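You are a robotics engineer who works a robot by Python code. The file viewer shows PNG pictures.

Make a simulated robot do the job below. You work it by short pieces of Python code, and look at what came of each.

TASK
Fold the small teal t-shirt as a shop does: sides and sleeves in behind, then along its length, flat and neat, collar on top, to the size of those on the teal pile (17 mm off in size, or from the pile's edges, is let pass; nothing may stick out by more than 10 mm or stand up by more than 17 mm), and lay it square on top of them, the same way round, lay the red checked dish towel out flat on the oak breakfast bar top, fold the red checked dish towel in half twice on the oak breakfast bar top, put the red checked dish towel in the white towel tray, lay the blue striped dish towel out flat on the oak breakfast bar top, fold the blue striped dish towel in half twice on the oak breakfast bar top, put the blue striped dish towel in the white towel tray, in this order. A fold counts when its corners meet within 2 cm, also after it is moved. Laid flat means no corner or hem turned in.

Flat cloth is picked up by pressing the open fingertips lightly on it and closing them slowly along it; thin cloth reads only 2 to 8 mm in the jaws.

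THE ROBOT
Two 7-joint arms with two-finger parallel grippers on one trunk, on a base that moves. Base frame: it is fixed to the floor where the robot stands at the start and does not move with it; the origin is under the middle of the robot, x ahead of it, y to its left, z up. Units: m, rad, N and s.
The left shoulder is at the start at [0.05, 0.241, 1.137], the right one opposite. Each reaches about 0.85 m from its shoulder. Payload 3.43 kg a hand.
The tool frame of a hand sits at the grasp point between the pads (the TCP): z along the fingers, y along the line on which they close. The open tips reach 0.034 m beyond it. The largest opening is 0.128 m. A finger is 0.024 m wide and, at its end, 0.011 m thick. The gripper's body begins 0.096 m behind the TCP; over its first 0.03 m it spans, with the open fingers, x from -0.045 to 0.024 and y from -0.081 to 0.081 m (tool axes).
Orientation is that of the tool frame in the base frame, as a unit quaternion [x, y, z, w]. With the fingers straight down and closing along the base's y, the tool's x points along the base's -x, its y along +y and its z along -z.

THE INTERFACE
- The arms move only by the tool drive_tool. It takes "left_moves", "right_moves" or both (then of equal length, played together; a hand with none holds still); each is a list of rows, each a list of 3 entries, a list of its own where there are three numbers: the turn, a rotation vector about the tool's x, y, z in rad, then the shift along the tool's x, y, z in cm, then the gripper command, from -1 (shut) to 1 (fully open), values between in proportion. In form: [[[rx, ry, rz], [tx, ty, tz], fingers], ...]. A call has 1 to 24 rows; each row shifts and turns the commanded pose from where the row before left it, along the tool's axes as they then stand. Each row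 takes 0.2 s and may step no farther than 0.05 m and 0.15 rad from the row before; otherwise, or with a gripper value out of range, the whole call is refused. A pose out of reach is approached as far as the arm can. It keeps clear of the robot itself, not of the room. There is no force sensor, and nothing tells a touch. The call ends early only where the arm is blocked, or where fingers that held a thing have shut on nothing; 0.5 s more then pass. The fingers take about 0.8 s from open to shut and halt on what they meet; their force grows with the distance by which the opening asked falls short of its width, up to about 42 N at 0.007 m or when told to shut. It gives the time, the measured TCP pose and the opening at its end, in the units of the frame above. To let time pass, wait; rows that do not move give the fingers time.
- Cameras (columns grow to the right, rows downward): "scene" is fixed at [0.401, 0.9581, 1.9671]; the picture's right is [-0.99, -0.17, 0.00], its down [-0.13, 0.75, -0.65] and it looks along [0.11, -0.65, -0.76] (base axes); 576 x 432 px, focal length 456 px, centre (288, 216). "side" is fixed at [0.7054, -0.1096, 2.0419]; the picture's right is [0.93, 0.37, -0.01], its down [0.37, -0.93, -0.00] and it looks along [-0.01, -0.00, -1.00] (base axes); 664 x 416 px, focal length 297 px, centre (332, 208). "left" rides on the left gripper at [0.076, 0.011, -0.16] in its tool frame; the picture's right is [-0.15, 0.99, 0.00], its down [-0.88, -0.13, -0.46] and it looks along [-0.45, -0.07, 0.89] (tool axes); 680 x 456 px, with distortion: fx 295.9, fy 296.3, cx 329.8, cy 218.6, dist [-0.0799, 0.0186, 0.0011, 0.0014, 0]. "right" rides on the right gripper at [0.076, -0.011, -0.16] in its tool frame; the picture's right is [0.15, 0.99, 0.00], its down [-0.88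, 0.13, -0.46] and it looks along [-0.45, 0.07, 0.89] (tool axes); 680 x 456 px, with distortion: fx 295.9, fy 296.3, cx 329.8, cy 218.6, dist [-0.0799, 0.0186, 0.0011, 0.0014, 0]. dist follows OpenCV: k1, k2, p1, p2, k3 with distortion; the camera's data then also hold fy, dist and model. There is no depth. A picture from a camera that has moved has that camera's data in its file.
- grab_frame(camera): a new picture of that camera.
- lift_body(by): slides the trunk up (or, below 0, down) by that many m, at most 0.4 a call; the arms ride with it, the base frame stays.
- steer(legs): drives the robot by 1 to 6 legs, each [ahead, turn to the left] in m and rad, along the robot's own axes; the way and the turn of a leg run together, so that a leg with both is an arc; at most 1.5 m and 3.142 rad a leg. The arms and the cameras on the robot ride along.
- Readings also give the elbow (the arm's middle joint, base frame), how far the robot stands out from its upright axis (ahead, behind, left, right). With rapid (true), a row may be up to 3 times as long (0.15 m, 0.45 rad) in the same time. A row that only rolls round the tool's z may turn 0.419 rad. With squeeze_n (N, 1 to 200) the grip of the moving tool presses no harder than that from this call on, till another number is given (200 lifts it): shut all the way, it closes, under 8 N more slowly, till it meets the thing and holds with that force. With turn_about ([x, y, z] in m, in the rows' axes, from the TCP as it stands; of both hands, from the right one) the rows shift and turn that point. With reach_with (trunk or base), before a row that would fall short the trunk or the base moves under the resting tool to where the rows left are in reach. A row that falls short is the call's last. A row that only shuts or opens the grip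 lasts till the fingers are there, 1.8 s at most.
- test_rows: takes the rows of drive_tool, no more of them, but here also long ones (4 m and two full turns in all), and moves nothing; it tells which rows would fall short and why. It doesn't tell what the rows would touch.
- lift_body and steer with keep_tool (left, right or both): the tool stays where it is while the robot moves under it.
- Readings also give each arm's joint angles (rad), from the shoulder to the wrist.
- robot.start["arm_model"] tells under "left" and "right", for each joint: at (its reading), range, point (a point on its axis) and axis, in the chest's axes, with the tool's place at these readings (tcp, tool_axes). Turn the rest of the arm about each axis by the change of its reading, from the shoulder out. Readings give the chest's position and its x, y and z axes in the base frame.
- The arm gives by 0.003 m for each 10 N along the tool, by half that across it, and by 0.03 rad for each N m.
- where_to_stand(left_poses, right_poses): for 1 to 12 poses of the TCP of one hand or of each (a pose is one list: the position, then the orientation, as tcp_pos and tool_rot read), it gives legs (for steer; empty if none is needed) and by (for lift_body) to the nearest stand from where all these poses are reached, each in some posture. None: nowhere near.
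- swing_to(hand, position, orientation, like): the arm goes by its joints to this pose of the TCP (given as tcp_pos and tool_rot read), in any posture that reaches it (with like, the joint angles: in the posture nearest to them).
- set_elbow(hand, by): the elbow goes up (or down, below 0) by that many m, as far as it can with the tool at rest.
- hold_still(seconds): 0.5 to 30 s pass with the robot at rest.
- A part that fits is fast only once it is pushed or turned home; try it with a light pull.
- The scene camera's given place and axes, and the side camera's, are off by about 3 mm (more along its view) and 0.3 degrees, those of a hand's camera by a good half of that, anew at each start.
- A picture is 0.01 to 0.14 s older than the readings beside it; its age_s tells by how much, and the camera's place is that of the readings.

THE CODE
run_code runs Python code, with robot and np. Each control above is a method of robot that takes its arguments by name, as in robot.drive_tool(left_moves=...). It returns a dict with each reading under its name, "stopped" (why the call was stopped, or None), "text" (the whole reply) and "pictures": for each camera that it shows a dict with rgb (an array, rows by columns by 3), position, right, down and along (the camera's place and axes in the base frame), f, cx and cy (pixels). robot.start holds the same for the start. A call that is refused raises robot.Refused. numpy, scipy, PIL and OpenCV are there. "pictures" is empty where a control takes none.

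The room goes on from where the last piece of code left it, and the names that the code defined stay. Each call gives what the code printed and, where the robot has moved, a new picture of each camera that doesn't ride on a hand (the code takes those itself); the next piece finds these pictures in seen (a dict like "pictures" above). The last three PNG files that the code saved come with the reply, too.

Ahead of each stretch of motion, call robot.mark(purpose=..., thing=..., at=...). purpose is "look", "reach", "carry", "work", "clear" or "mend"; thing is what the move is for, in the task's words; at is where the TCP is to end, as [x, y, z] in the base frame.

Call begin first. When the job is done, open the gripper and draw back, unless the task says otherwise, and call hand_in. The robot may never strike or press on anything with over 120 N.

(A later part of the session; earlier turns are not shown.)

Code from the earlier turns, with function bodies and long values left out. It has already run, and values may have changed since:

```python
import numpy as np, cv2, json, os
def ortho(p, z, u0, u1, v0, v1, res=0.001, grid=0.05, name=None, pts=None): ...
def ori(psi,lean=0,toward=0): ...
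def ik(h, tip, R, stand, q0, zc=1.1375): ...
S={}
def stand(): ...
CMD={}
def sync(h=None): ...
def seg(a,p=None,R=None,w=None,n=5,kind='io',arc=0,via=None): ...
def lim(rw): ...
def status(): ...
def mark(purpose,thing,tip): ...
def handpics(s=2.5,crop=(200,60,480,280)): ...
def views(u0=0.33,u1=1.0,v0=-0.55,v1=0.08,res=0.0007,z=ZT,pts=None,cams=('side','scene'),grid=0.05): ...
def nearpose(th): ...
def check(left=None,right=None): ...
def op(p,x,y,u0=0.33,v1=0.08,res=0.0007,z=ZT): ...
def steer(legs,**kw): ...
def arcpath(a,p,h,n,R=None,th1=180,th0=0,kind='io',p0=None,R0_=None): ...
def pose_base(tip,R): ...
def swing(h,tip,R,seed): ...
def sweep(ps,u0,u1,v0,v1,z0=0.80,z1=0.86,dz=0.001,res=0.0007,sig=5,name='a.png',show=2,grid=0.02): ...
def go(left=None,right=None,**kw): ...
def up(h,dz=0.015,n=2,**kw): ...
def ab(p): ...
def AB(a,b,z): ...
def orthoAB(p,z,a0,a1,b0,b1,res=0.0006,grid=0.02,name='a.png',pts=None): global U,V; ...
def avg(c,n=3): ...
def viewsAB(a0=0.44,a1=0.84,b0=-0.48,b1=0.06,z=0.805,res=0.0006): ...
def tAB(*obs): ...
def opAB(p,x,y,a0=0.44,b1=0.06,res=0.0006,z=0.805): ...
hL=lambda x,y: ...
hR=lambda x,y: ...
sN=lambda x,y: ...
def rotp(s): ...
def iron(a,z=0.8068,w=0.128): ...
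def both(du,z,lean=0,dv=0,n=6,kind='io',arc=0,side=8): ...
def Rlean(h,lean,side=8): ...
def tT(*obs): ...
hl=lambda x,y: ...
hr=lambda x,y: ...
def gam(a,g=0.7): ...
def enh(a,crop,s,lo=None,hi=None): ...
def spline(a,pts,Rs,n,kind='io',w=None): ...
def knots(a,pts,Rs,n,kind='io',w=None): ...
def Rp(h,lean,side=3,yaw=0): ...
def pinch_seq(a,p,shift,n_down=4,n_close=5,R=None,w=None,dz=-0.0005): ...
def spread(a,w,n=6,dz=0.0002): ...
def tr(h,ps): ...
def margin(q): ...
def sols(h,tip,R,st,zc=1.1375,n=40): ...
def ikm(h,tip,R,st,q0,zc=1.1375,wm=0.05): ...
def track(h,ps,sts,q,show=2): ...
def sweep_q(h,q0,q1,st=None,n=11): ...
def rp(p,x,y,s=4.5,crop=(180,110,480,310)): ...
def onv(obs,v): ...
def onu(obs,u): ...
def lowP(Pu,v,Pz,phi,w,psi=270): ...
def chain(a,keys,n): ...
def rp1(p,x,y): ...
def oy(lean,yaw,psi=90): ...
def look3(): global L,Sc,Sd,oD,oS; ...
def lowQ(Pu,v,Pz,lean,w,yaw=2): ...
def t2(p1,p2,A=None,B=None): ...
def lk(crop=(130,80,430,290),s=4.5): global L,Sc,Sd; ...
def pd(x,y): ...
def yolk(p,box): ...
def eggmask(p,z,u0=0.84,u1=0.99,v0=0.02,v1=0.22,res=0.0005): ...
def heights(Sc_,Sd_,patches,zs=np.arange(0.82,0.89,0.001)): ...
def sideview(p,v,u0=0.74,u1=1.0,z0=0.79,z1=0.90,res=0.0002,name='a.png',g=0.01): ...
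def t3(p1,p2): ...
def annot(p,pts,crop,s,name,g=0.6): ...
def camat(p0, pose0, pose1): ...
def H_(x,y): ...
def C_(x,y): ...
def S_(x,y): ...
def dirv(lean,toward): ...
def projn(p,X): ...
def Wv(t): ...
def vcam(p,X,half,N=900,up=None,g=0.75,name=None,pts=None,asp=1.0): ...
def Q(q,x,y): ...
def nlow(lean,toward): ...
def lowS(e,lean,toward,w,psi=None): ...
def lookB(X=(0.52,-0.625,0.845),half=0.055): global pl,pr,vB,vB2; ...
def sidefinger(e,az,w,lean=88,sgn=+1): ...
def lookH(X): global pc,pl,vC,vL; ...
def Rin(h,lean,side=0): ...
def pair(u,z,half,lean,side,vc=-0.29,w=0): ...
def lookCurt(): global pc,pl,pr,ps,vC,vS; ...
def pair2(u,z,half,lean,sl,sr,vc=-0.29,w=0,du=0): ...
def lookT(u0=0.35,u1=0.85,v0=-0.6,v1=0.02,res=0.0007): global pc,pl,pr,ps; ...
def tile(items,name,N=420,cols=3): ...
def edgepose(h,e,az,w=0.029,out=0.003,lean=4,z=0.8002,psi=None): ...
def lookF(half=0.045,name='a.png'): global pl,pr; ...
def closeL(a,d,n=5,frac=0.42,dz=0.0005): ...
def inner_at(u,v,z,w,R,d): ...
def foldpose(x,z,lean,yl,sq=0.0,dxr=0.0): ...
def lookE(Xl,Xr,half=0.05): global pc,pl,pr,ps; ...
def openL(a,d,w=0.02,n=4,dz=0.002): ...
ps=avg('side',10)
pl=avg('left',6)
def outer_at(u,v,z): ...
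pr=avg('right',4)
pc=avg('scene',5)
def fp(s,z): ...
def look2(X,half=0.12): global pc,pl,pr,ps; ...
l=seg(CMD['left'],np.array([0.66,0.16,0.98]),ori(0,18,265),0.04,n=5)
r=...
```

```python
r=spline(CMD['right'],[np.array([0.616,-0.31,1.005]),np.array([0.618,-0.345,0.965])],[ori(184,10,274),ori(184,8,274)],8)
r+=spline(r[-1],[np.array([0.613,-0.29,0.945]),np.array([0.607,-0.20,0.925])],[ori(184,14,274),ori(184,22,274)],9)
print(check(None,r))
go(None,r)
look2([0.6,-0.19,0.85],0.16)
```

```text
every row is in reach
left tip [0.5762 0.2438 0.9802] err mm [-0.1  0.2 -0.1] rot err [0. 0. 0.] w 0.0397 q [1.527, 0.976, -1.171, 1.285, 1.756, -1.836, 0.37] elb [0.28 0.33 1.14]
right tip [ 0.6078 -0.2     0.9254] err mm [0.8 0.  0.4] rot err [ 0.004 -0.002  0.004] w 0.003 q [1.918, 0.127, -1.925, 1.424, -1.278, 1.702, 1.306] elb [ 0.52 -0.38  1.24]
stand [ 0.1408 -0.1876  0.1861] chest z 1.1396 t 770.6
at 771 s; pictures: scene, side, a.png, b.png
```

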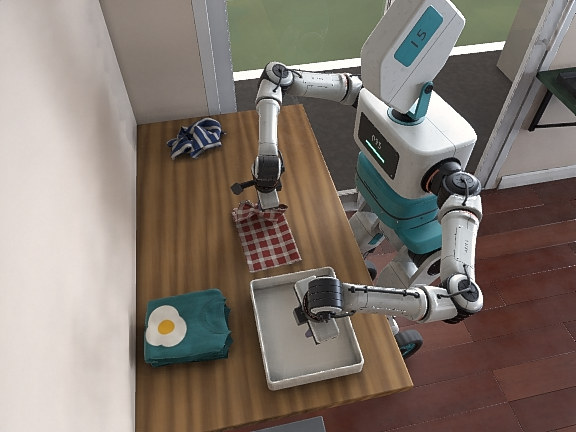

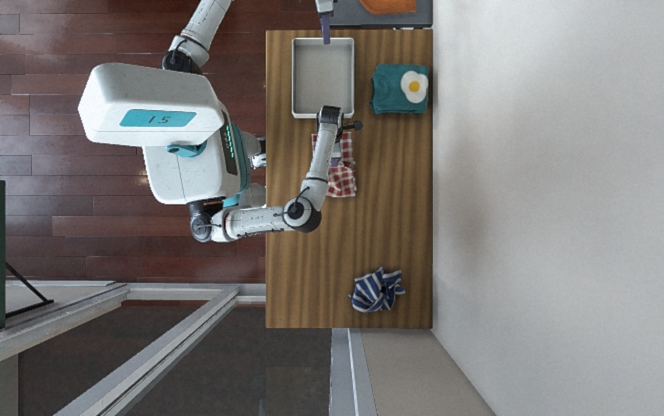

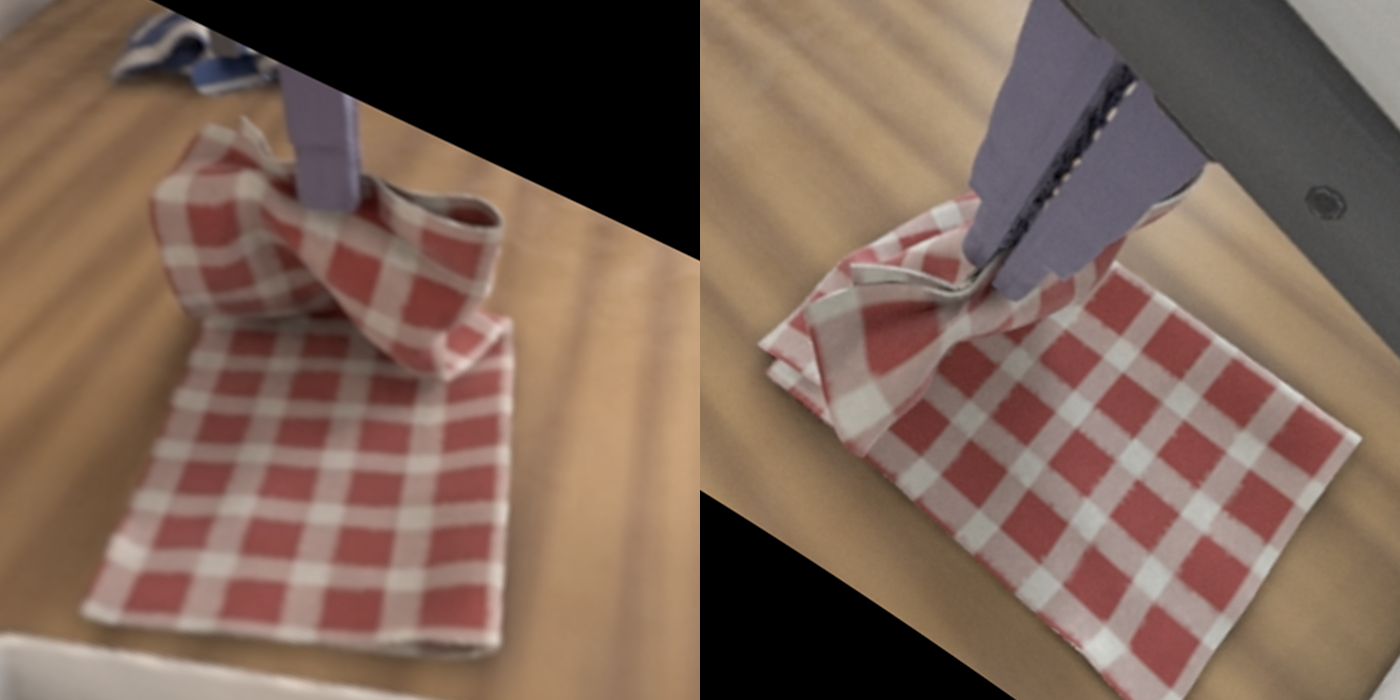

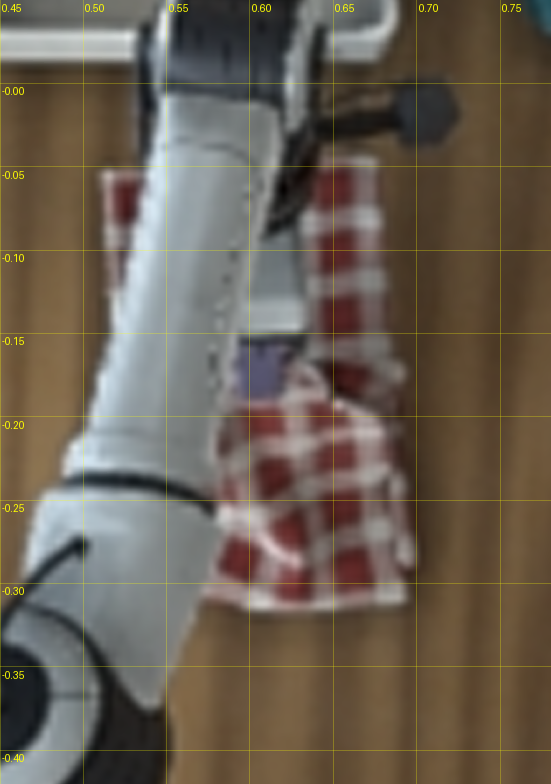

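```python
mark('work','red checked dish towel, second fold',[0.60,-0.09,0.82])
r=spline(CMD['right'],[np.array([0.603,-0.145,0.865]),np.array([0.60,-0.103,0.828])],[ori(184,25,274),ori(184,25,274)],9)
print(check(None,r))
go(None,r)
look2([0.6,-0.15,0.82],0.15)
```

```text
every row is in reach
left tip [0.5763 0.2437 0.9803] err mm [-0.1  0.   0. ] rot err [0. 0. 0.] w 0.0397 q [1.527, 0.976, -1.171, 1.285, 1.756, -1.836, 0.37] elb [0.28 0.33 1.14]
right tip [ 0.6011 -0.1031  0.8277] err mm [ 1.1 -0.1 -0.3] rot err [ 0.006  0.    -0.   ] w 0.003 q [1.66, -0.276, -2.009, 0.925, -1.347, 1.672, 1.255] elb [ 0.5  -0.26  1.16]
stand [ 0.1408 -0.1877  0.1861] chest z 1.1396 t 773.0
at 773 s; pictures: scene, side, a.png, b.png
```

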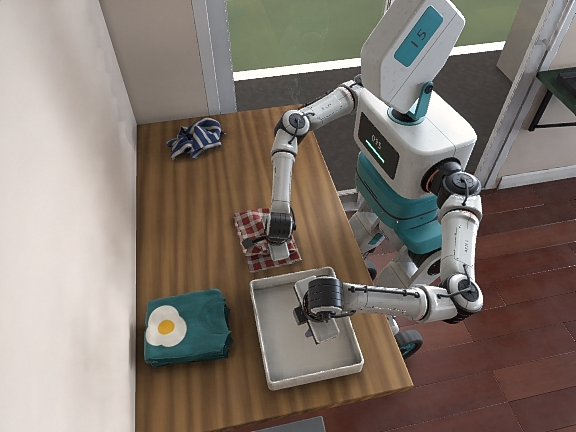

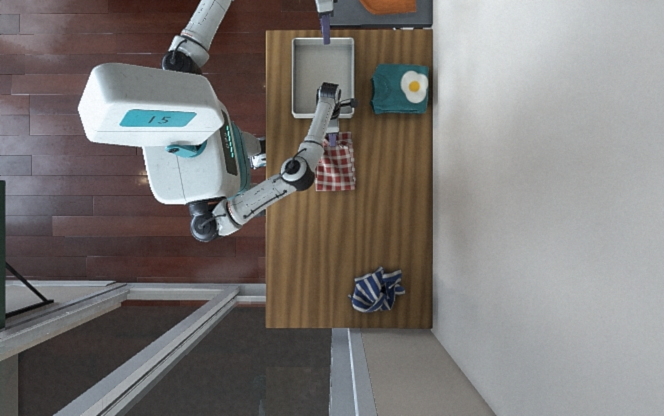

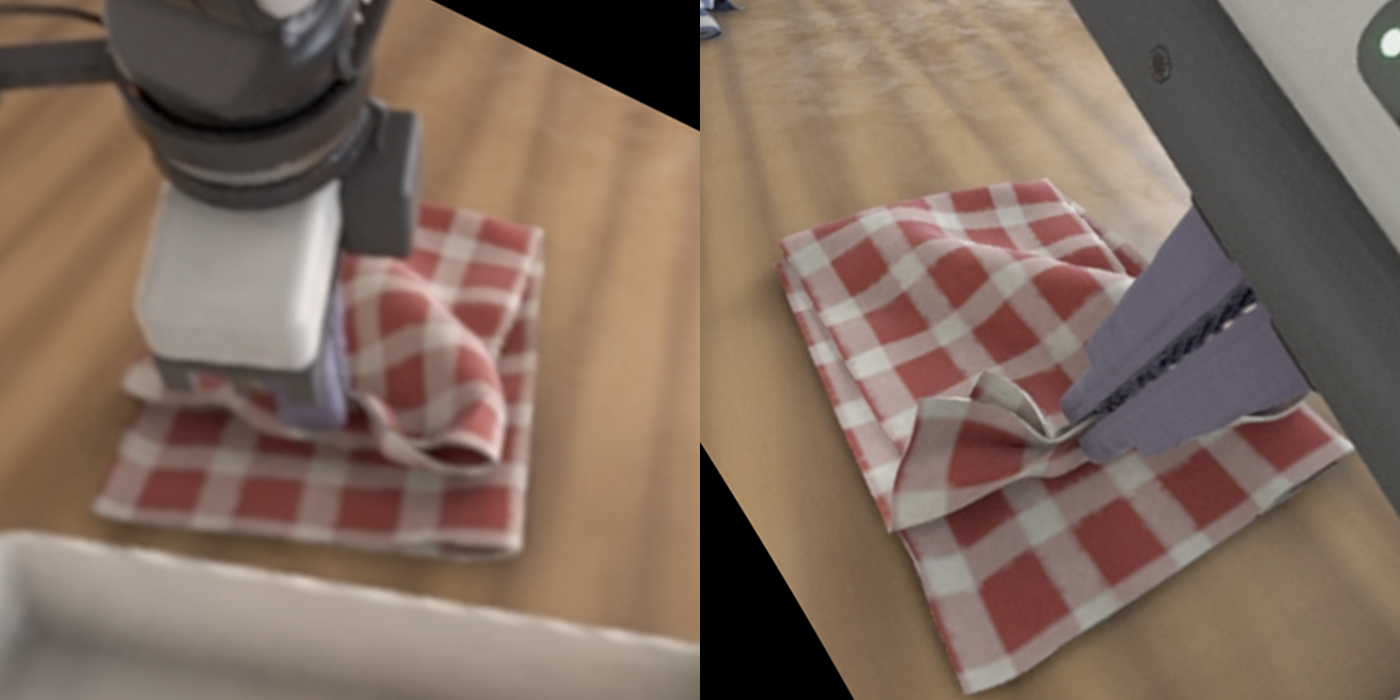

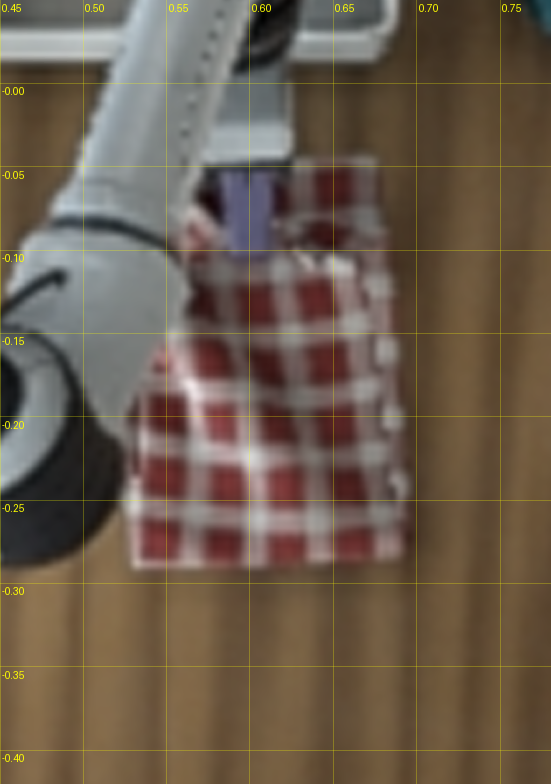

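```python
Rr_=ori(184,21,274)
r=seg(CMD['right'],np.array([0.599,-0.076,0.815]),Rr_,0,n=5)
d2=np.array([np.cos(np.radians(94)),np.sin(np.radians(94)),0])
a=r[-1]
for k in range(1,5):
    r.append((a[0]+d2*0.011*k/4+[0,0,0.005*k/4],ori(184,21-1.5*k,274),0.026*k/4))
print(check(None,r))
go(None,r)
look2([0.6,-0.11,0.82],0.12)
```

```text
every row is in reach
left tip [0.5762 0.2438 0.9803] err mm [-0.1  0.2  0. ] rot err [0. 0. 0.] w 0.0397 q [1.527, 0.976, -1.171, 1.285, 1.756, -1.836, 0.37] elb [0.28 0.33 1.14]
right tip [ 0.5989 -0.0647  0.8202] err mm [0.7 0.4 0.2] rot err [ 0.001 -0.    -0.005] w 0.0255 q [1.627, -0.234, -1.902, 0.955, -1.4, 1.574, 1.278] elb [ 0.51 -0.27  1.15]
stand [ 0.1408 -0.1876  0.1861] chest z 1.1398 t 775.2
at 775 s; pictures: scene, side, a.png, b.png
```

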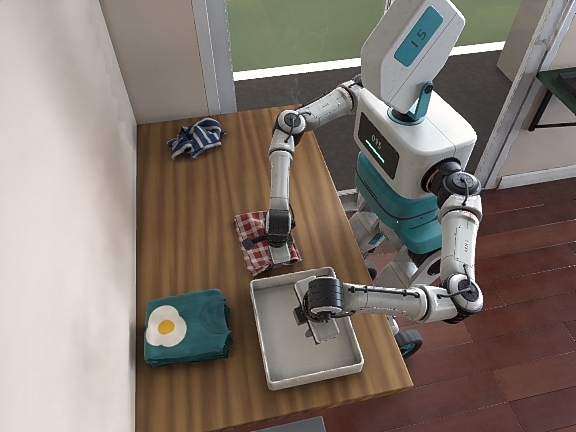

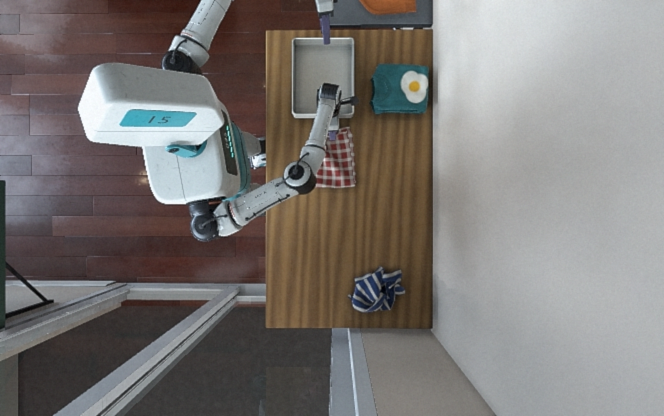

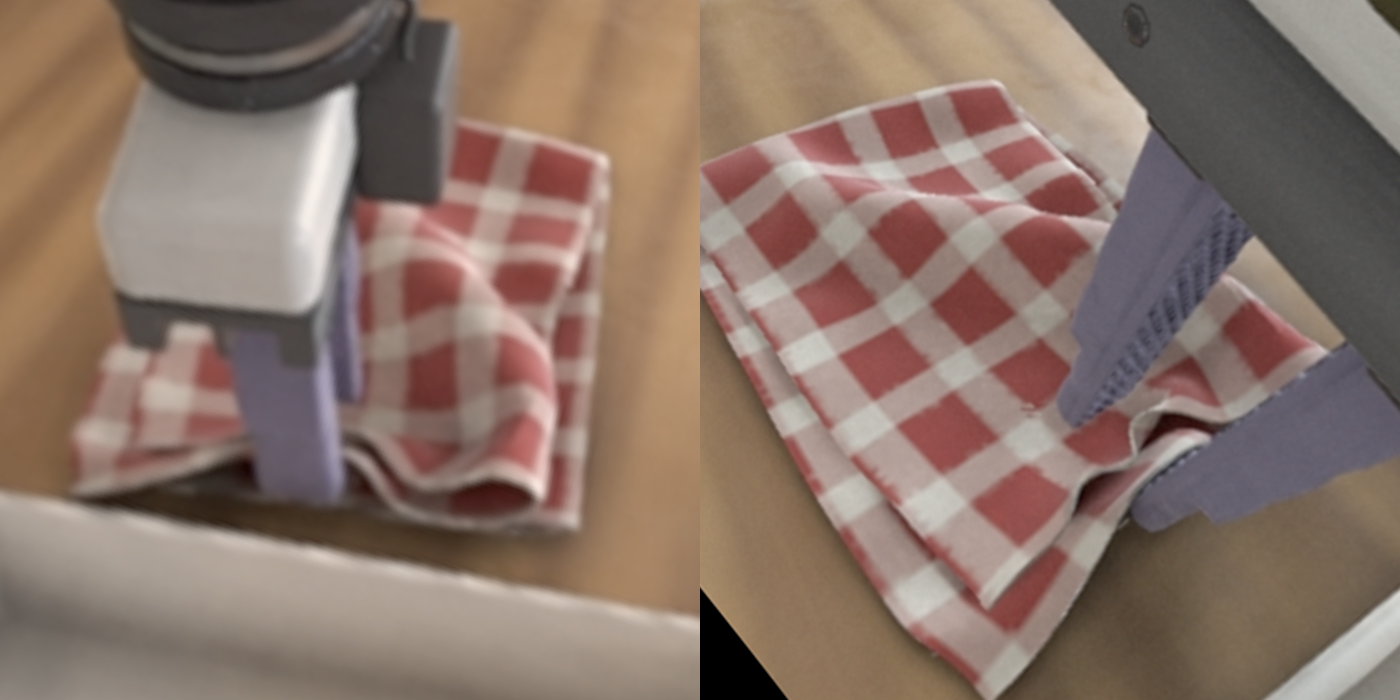

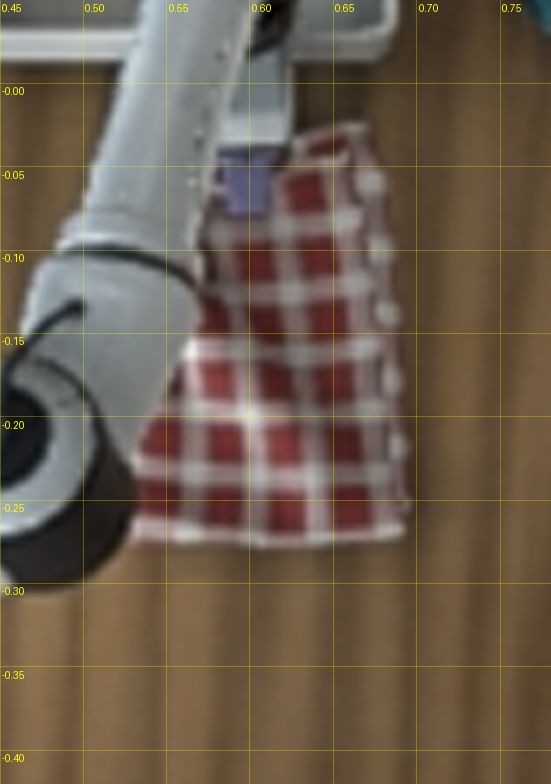

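```python
mark('clear','red checked dish towel',[0.60,-0.30,0.93])
r=seg(CMD['right'],CMD['right'][0]+[0,0.006,0.012],ori(184,10,274),0.04,n=3,kind='i')
r+=spline(r[-1],[r[-1][0]+[0,-0.005,0.045],np.array([0.60,-0.30,0.94])],[ori(190,6,274),ori(250,5,90)],11,w=[0.04,0.04])
l=[CMD['left']]*5+seg(CMD['left'],np.array([0.58,0.0,0.95]),ori(60,12,275),0.04,n=9)
print(check(l,r))
go(l,r)
def lookP(u0=0.48,u1=0.73,v0=-0.32,v1=0.01,z=0.808):
    global pl,pr,ps,pc
    pl=avg('left',5); pr=avg('right',5); pc=avg('scene',6); ps=avg('side',6)
    X=[(u0+u1)/2,(v0+v1)/2,z]
    ortho(pl,z,u0,u1,v0,v1,res=0.0004,grid=0.02,name='a.png')
    ortho(pr,z,u0,u1,v0,v1,res=0.0004,grid=0.02,name='b.png')
    ortho(ps,z,u0,u1,v0,v1,res=0.0004,grid=0.02,name='c.png')
lookP()
```

```text
every row is in reach
left tip [0.5802 0.0005 0.95  ] err mm [0.2 0.5 0. ] rot err [ 0.002 -0.003 -0.003] w 0.0397 q [1.536, 0.613, -1.288, 1.674, 1.686, -1.662, 1.939] elb [0.37 0.26 1.14]
right tip [ 0.6001 -0.2994  0.9396] err mm [ 0.1  0.6 -0.4] rot err [0.003 0.003 0.004] w 0.0395 q [1.805, 0.866, -1.641, 1.901, -1.358, 1.541, -0.007] elb [ 0.48 -0.6   1.19]
stand [ 0.1408 -0.1876  0.1861] chest z 1.1398 t 778.5
at 778 s; pictures: scene, side, a.png, b.png, c.png
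```

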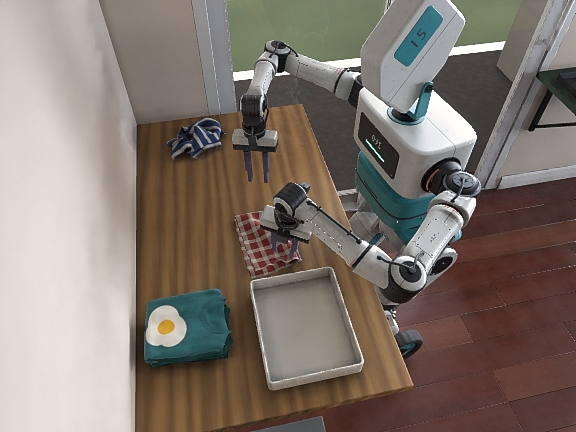

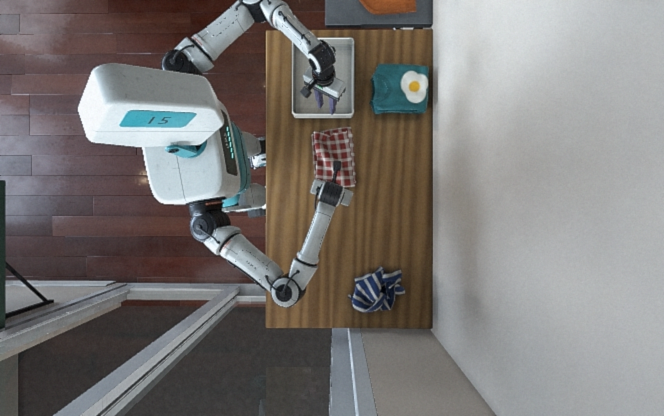

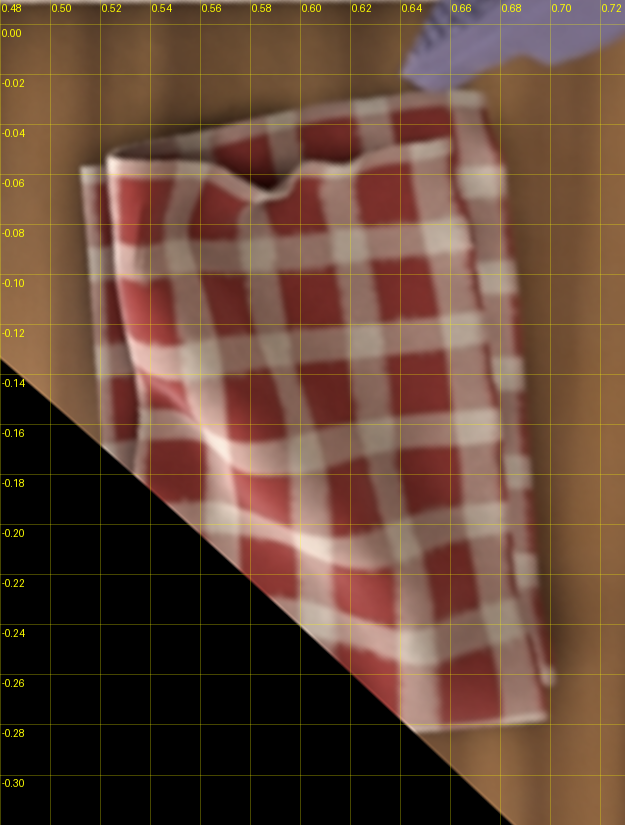

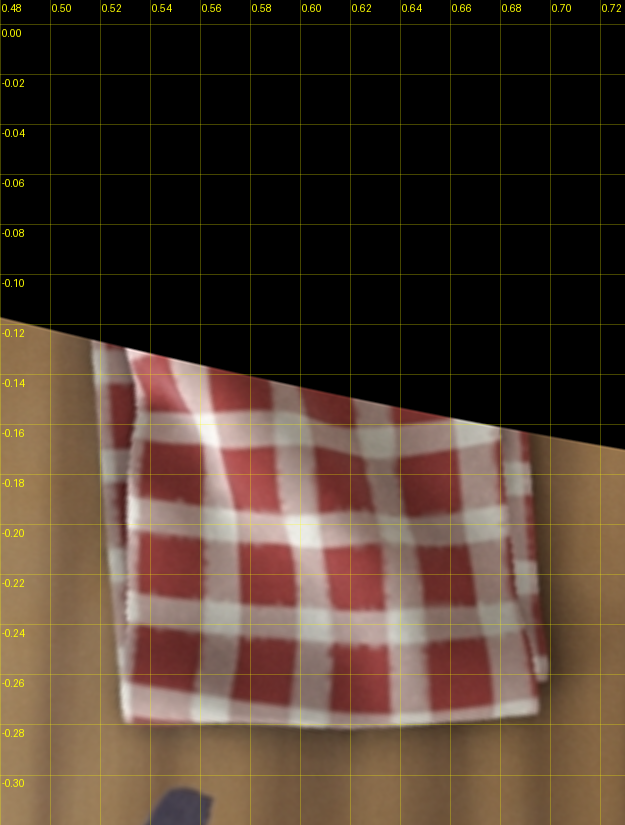

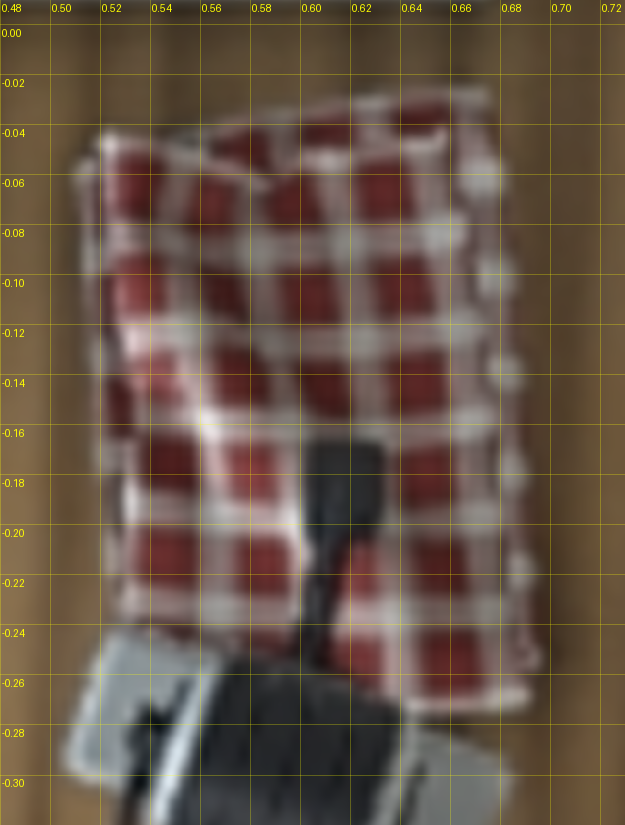

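```python
mark('work','red checked dish towel, even the corners',[0.712,-0.17,0.805])
w=0.04
Rr_=ori(274,0,0)
def fin(v,z): return np.array([0.6905+(-0.15-v)*0.075+w/2,v,z])
r=spline(CMD['right'],[fin(-0.15,0.86)+[-0.01,0,0],fin(-0.135,0.8095)],[ori(270,0,0),Rr_],9,w=[w,w])
r+=seg(r[-1],fin(-0.17,0.8052),Rr_,w,n=8,kind='l')
print(check(None,r))
go(None,r)
pl=avg('left',5); pr=avg('right',5); ps=avg('side',5)
ortho(pl,0.806,0.60,0.73,-0.30,0.0,res=0.0003,grid=0.02,name='a.png')
ortho(pr,0.806,0.60,0.73,-0.30,0.0,res=0.0003,grid=0.02,name='b.png')
```

```text
every row is in reach
left tip [0.5801 0.0005 0.9501] err mm [0.1 0.5 0.1] rot err [-0.    -0.003 -0.003] w 0.0397 q [1.534, 0.614, -1.286, 1.676, 1.686, -1.662, 1.936] elb [0.37 0.26 1.14]
right tip [ 0.713  -0.1706  0.8054] err mm [ 1.  -0.6  0.2] rot err [ 0.002 -0.003 -0.001] w 0.0395 q [1.529, 0.237, -1.728, 1.079, -1.529, 1.401, -0.614] elb [ 0.54 -0.41  1.12]
stand [ 0.1408 -0.1876  0.1861] chest z 1.1398 t 782.3
at 782 s; pictures: scene, side, a.png, b.png
```

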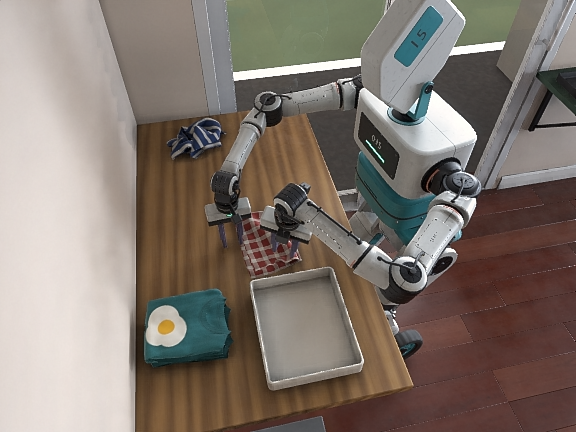

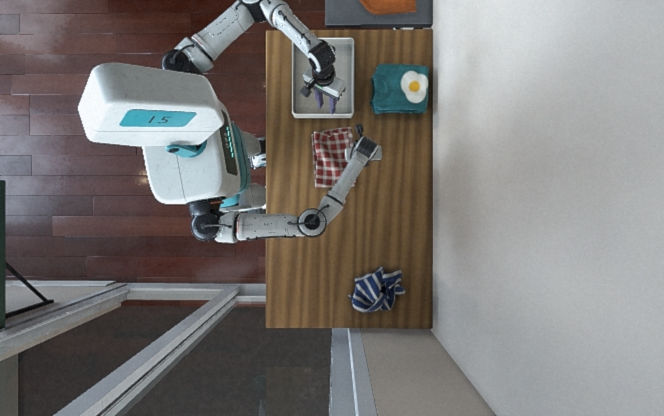

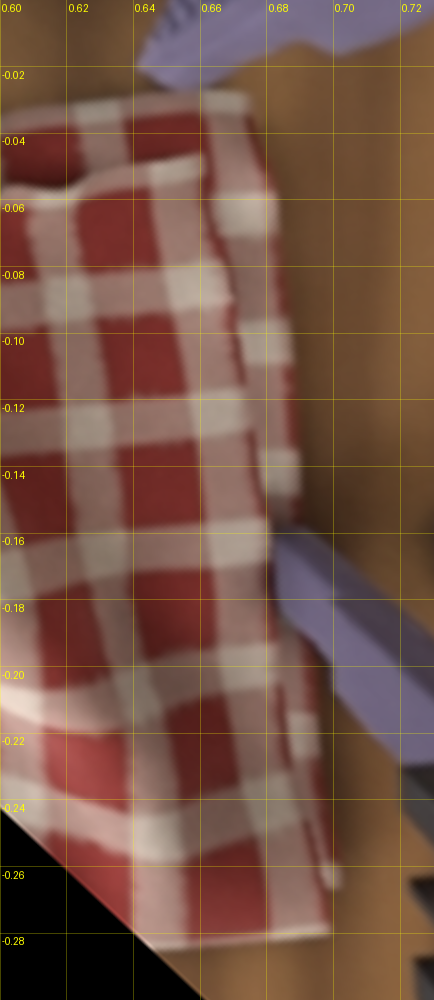

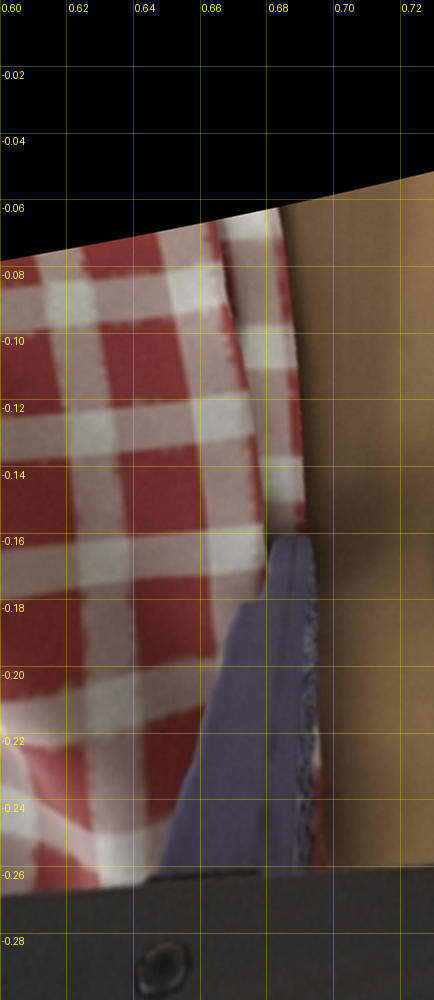

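```python
r=seg(CMD['right'],fin(-0.190,0.8038)+[-0.001,0,0],Rr_,w,n=6,kind='l')
go(None,r)
def lookS():
    global pl,pr,ps
    pl=avg('left',5); pr=avg('right',5); ps=avg('side',5)
    ortho(pl,0.806,0.49,0.73,-0.30,0.0,res=0.0003,grid=0.02,name='a.png')
    ortho(pr,0.806,0.60,0.73,-0.30,0.0,res=0.0003,grid=0.02,name='b.png')
lookS()
```

```text
left tip [0.58   0.0006 0.9501] err mm [0.  0.6 0.1] rot err [-0.    -0.003 -0.003] w 0.0397 q [1.534, 0.614, -1.286, 1.676, 1.686, -1.662, 1.936] elb [0.37 0.26 1.14]
right tip [ 0.7134 -0.1901  0.8046] err mm [ 0.9 -0.1  0.8] rot err [ 0.001 -0.002 -0.001] w 0.0395 q [1.532, 0.297, -1.731, 1.133, -1.532, 1.396, -0.618] elb [ 0.54 -0.43  1.12]
stand [ 0.1408 -0.1876  0.1861] chest z 1.1398 t 783.9
at 784 s; pictures: scene, side, a.png, b.png
```

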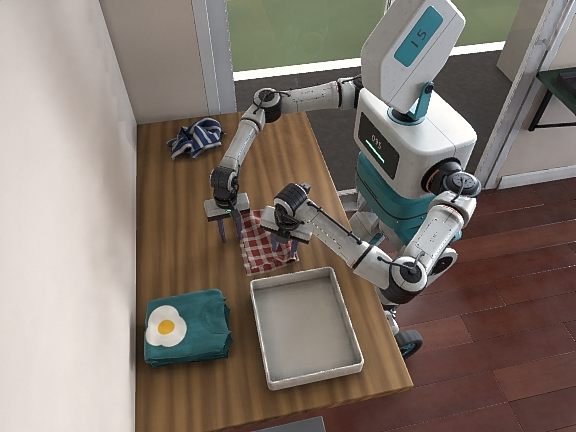

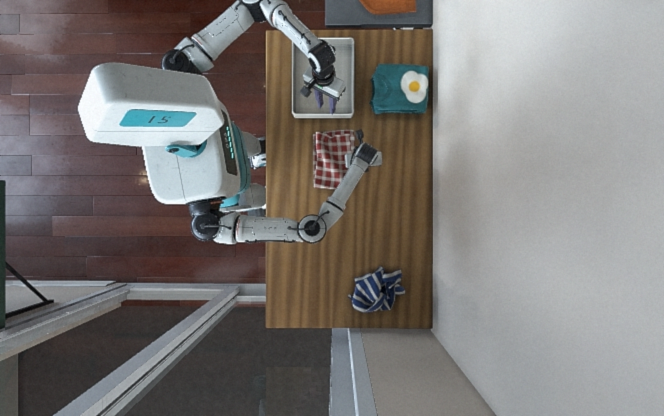

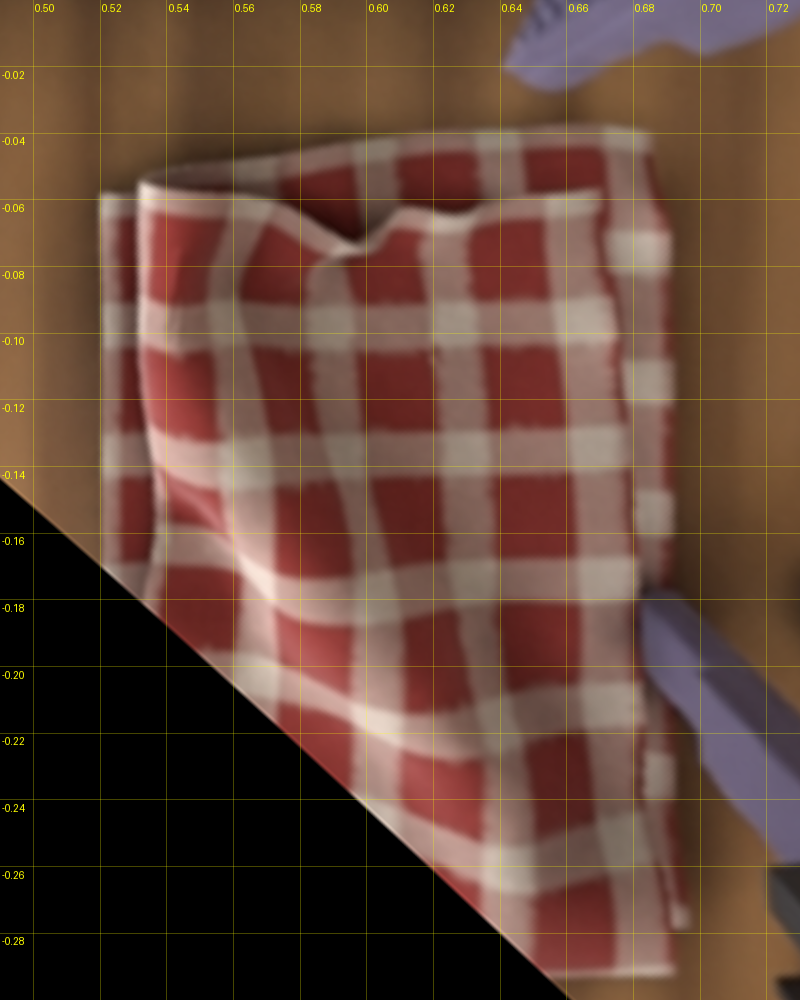

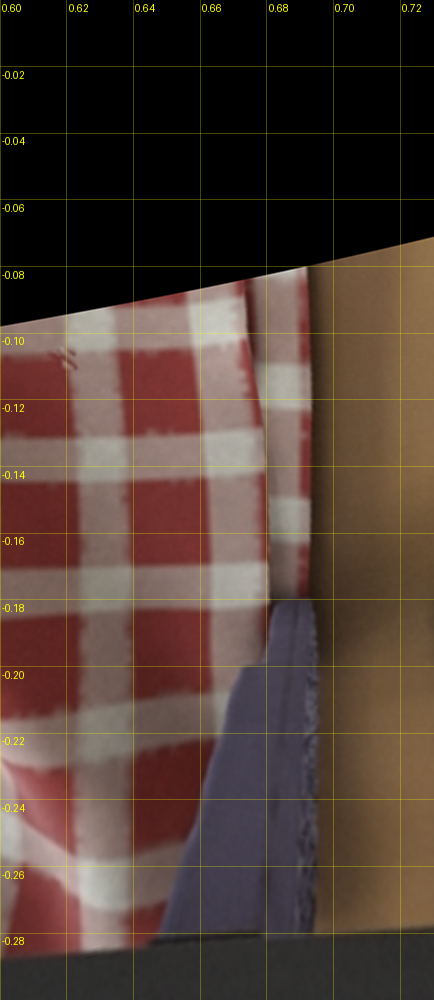

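```python
pl=avg('left',8); ps=avg('side',12); pc=avg('scene',12)
X=[0.61,-0.06,0.81]
q1=vcam(pl,X,0.1,1000,up=[0,1,0],name='a.png',asp=0.5); q2=vcam(pc,X,0.1,1000,name='b.png',asp=0.5); q3=vcam(ps,X,0.1,1000,up=[0,1,0],name='c.png',asp=0.5)
```

```text
at 784 s; pictures: a.png, b.png, c.png
```

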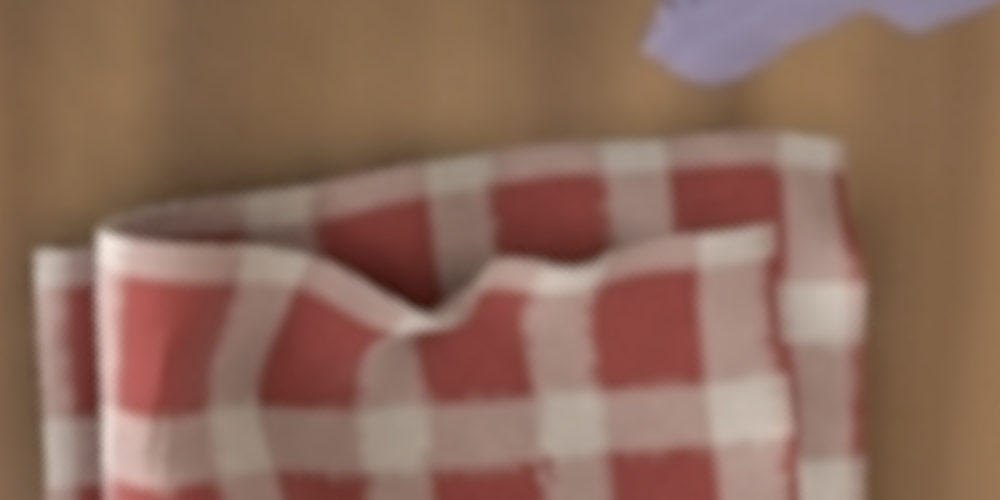

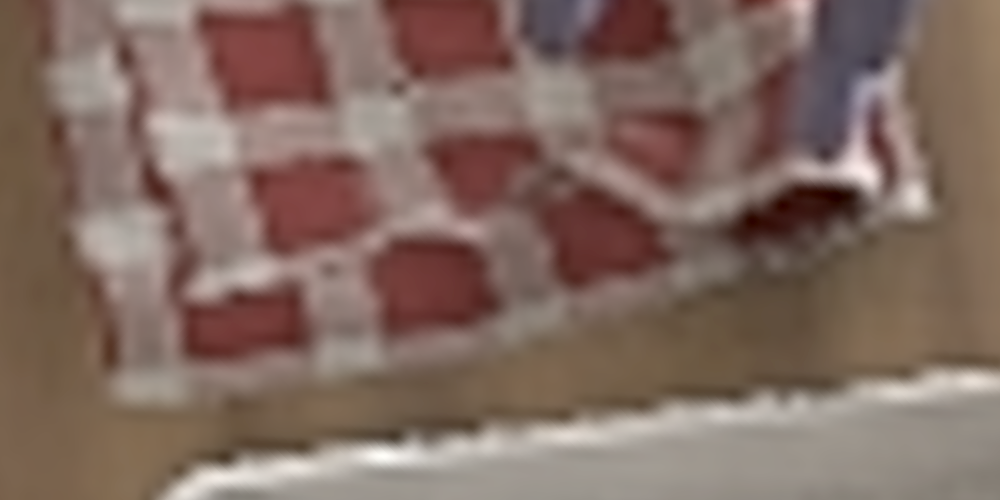

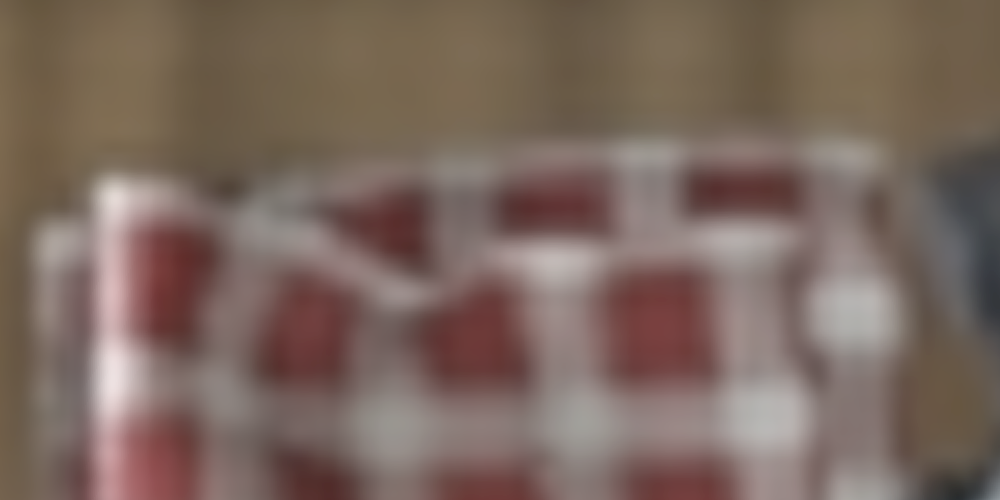

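```python
for nm,a_,b_ in [('3corner',(810,148),(148,390)),('3b1',(635,157),(350,355)),('3b2',(458,175),(530,318)),('3b3',(278,205),(712,268)),('4corner',(735,245),(228,278)),('4b1',(562,277),(425,222)),('4b2',(420,325),(560,158)),('4b3',(275,262),(700,205)),('creaseTop',(108,240),(865,180)),('creaseLow',(45,258),(915,200)),('4r2b1',(572,425),(378,122)),('4r2b2',(393,437),(560,95)),('4r2b0',(748,410),(190,145))]:
    print(nm,tT(Q(q1,*a_),Q(q2,*b_)))
```

```text
3corner (array([ 0.682 , -0.0423,  0.8   ]), [0.0018, 0.0018])
3b1 (array([ 0.6416, -0.043 ,  0.803 ]), [0.0013, 0.0013])
3b2 (array([ 0.6044, -0.0462,  0.8035]), [0.0017, 0.0017])
3b3 (array([ 0.5673, -0.0508,  0.8071]), [0.0012, 0.0012])
4corner (array([ 0.663 , -0.062 ,  0.8066]), [0.002, 0.002])
4b1 (array([ 0.6232, -0.0662,  0.8128]), [0.0012, 0.0012])
4b2 (array([ 0.594 , -0.0744,  0.8171]), [0.0019, 0.0019])
4b3 (array([ 0.5669, -0.0617,  0.8129]), [0.0024, 0.0024])
creaseTop (array([ 0.5353, -0.0549,  0.825 ]), [0.0021, 0.0021])
creaseLow (array([ 0.5237, -0.0597,  0.8093]), [0.0019, 0.0019])
4r2b1 (array([ 0.6282, -0.0989,  0.8031]), [0.0013, 0.0013])
4r2b2 (array([ 0.5904, -0.0991,  0.8044]), [0.0015, 0.0015])
4r2b0 (array([ 0.6668, -0.0975,  0.8045]), [0.0015, 0.0015])
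at 784 s; pictures: none, as the robot has not moved
```

```python
ql=np.array(S['left_joint angles']);qr=np.array(S['right_joint angles'])
def two(v,z,leanv=0,ll=10,lr=0,ul=0.543,ur=0.672):
    def R_(psi,lu,lv):
        d=np.array([np.tan(np.radians(lu)),-np.tan(np.radians(lv))])
        return ori(psi,np.degrees(np.arctan(np.linalg.norm(d))),np.degrees(np.arctan2(d[1],d[0])))
    return (np.array([ul,v,z]),R_(0,ll,leanv),0.03),(np.array([ur,v,z]),R_(180,lr,leanv),0.03)
for v_,z_,lv in [(-0.06,0.805,0),(-0.2,0.95,5),(-0.29,0.99,5),(-0.32,0.96,5),(-0.08,0.815,12)]:
    a_,b_=two(v_,z_,lv)
    o1=ik('left',a_[0],a_[1],stand(),np.array([1.5,0.2,-1.3,1.5,1.7,-1.6,1.2])); o2=ik('right',b_[0],b_[1],stand(),np.array([1.7,0,-1.9,1.1,-1.3,1.5,1.2]))
    print(v_,z_,o1[0].round(2),round(float(o1[1]),3),o2[0].round(2),round(float(o2[1]),3))
ks=[two(-0.06,0.86),two(-0.06,0.806),two(-0.2,0.95,5),two(-0.29,0.99,5),two(-0.32,0.96,5),two(-0.08,0.815,12)]
print(check([k[0] for k in ks],[k[1] for k in ks]))
```

```text
-0.06 0.805 [ 1.37  0.45 -1.58  1.95  1.2  -1.51  1.32] 0.0 [ 1.6  -0.08 -1.89  0.9  -1.34  1.34  1.13] 0.0
-0.2 0.95 [ 1.64  0.06 -1.39  1.71  1.5  -1.64  1.46] 0.0 [ 1.91  0.32 -1.83  1.33 -1.26  1.59  1.14] 0.0
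-0.29 0.99 [ 1.75 -0.23 -1.36  1.4   1.55 -1.66  1.45] 0.0 [ 2.    0.57 -1.82  1.48 -1.26  1.67  1.05] 0.0
-0.32 0.96 [ 1.71 -0.32 -1.41  1.32  1.51 -1.61  1.46] 0.0 [ 1.97  0.66 -1.86  1.56 -1.3   1.62  1.03] 0.0
-0.08 0.815 [ 1.3   0.55 -1.47  1.99  1.25 -1.37  1.24] 0.0 [ 1.6  -0.24 -1.96  0.66 -1.35  1.54  1.06] 0.0
left hand would fall short: row 5 (row 5: the arm would meet the robot's body; short by 0.004 m and 0.0 rad; another posture of the arm reaches the last pose; with reach_with the robot looks for a place from which the rows are in reach)
at 784 s; pictures: scene, side
```

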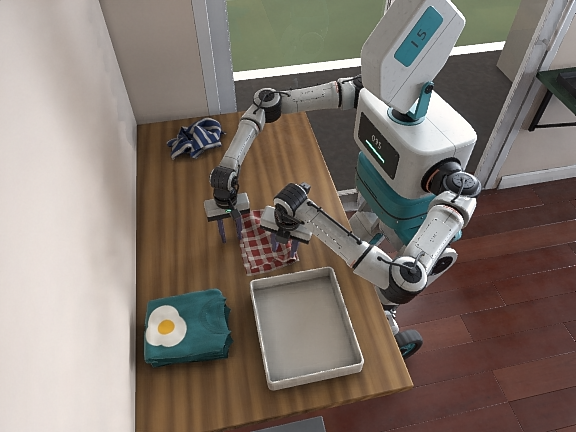

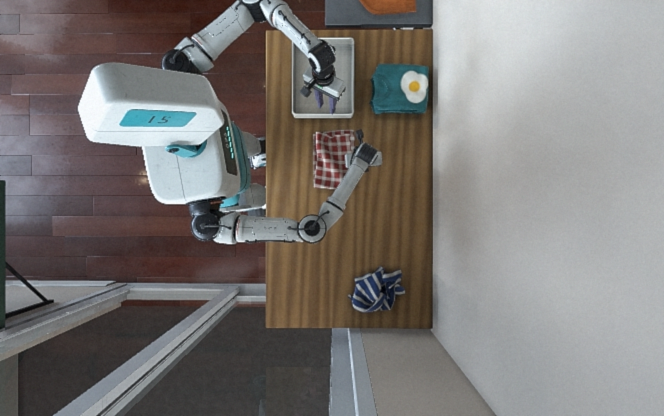

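```python
mark('mend','red checked dish towel, top corner',[0.655,-0.066,0.806])
g4,d4=edgepose('right',(0.655,-0.060),270,w=0.023,out=0.005,lean=0,z=0.8048,psi=180)
r=seg(CMD['right'],CMD['right'][0]+[0,0,0.03],None,0.04,n=2,kind='i')
r+=spline(r[-1],[np.array([0.68,-0.11,0.87]),g4[0]+[0,0,0.02]],[ori(205,0,0),g4[1]],11,w=[0.03,0.023])
a_,b_=two(-0.05,0.88,0,ll=14,ul=0.535)
l=seg(CMD['left'],a_[0],a_[1],0.03,n=8); l+=[l[-1]]*(len(r)-len(l))
print(check(l,r))
go(l,r)
pl=avg('left',5); pr=avg('right',5)
ortho(pr,0.806,0.58,0.72,-0.12,-0.01,res=0.0002,grid=0.01,name='a.png')
ortho(pl,0.81,0.49,0.62,-0.12,-0.01,res=0.0002,grid=0.01,name='b.png')
```

```text
every row is in reach
left tip [ 0.5347 -0.0497  0.8799] err mm [-0.3  0.3 -0.1] rot err [0.002 0.005 0.005] w 0.0308 q [1.515, 0.511, -1.506, 2.075, 1.311, -1.583, 1.374] elb [0.39 0.24 1.13]
right tip [ 0.6562 -0.0663  0.8249] err mm [1.2 0.2 0.1] rot err [ 0.004 -0.003 -0.007] w 0.0236 q [1.587, -0.014, -1.772, 1.019, -1.452, 1.405, 1.211] elb [ 0.53 -0.34  1.14]
stand [ 0.1408 -0.1876  0.1861] chest z 1.1403 t 788.3
at 788 s; pictures: scene, side, a.png, b.png
```

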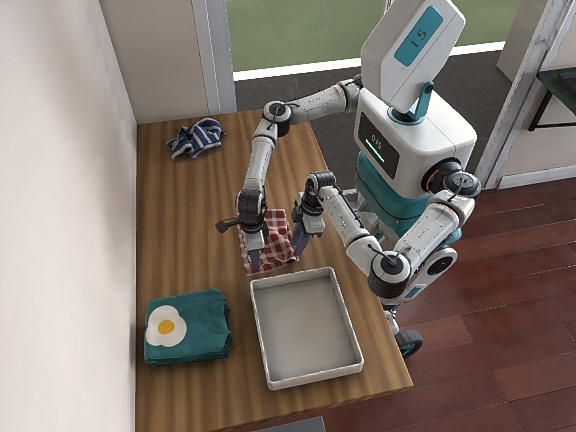

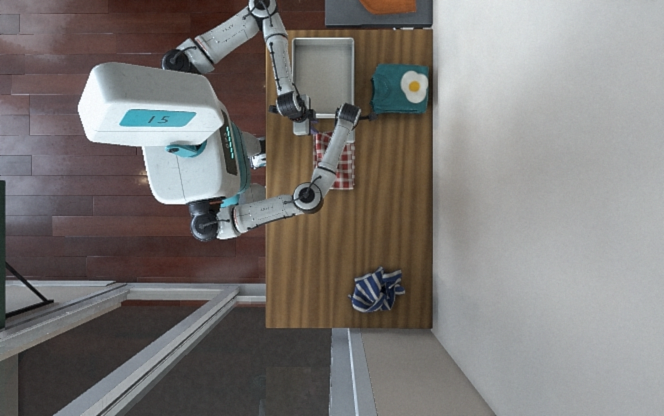

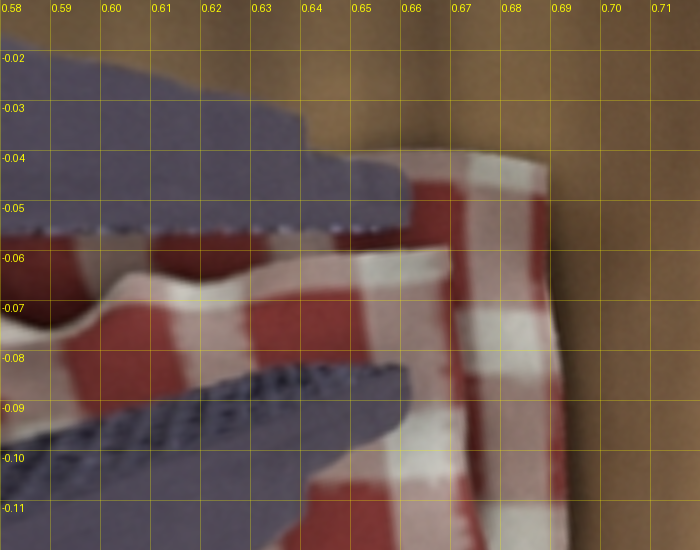

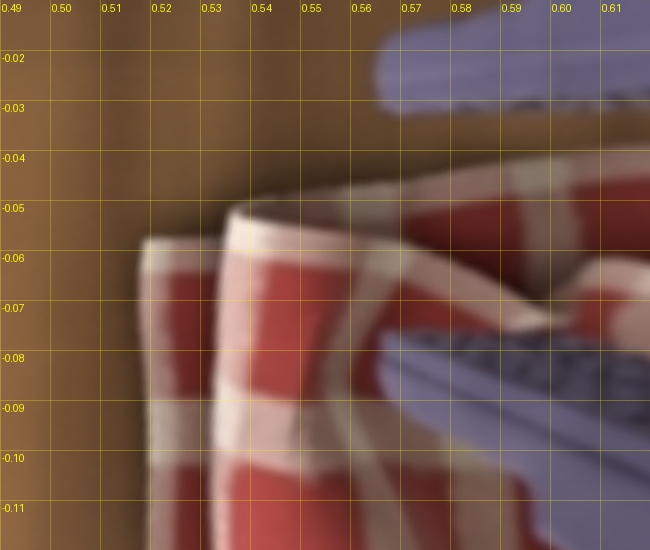

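```python
g4=(np.array([0.655,-0.0672,0.8048]),ori(180,0,0),0.023)
r=seg(CMD['right'],g4[0],g4[1],g4[2],n=4)
r+=closeL(r[-1],d4,n=4,frac=0.42,dz=0.0003)
go(None,r)
pr=avg('right',3); pl=avg('left',3)
tile([(pr,CMD['right'][0],0.04,None),(pl,CMD['right'][0],0.06,None)],'a.png',N=640,cols=2)
```

```text
left tip [ 0.5346 -0.0497  0.8799] err mm [-0.4  0.3 -0.1] rot err [0.002 0.005 0.005] w 0.0308 q [1.515, 0.511, -1.506, 2.075, 1.311, -1.583, 1.374] elb [0.39 0.24 1.13]
right tip [ 0.6561 -0.0767  0.8059] err mm [1.1 0.2 0.8] rot err [ 0.004 -0.003 -0.003] w 0.0017 q [1.559, 0.017, -1.789, 1.056, -1.473, 1.37, 1.218] elb [ 0.53 -0.35  1.13]
stand [ 0.1408 -0.1876  0.1861] chest z 1.1403 t 790.4
at 790 s; pictures: scene, side, a.png
```

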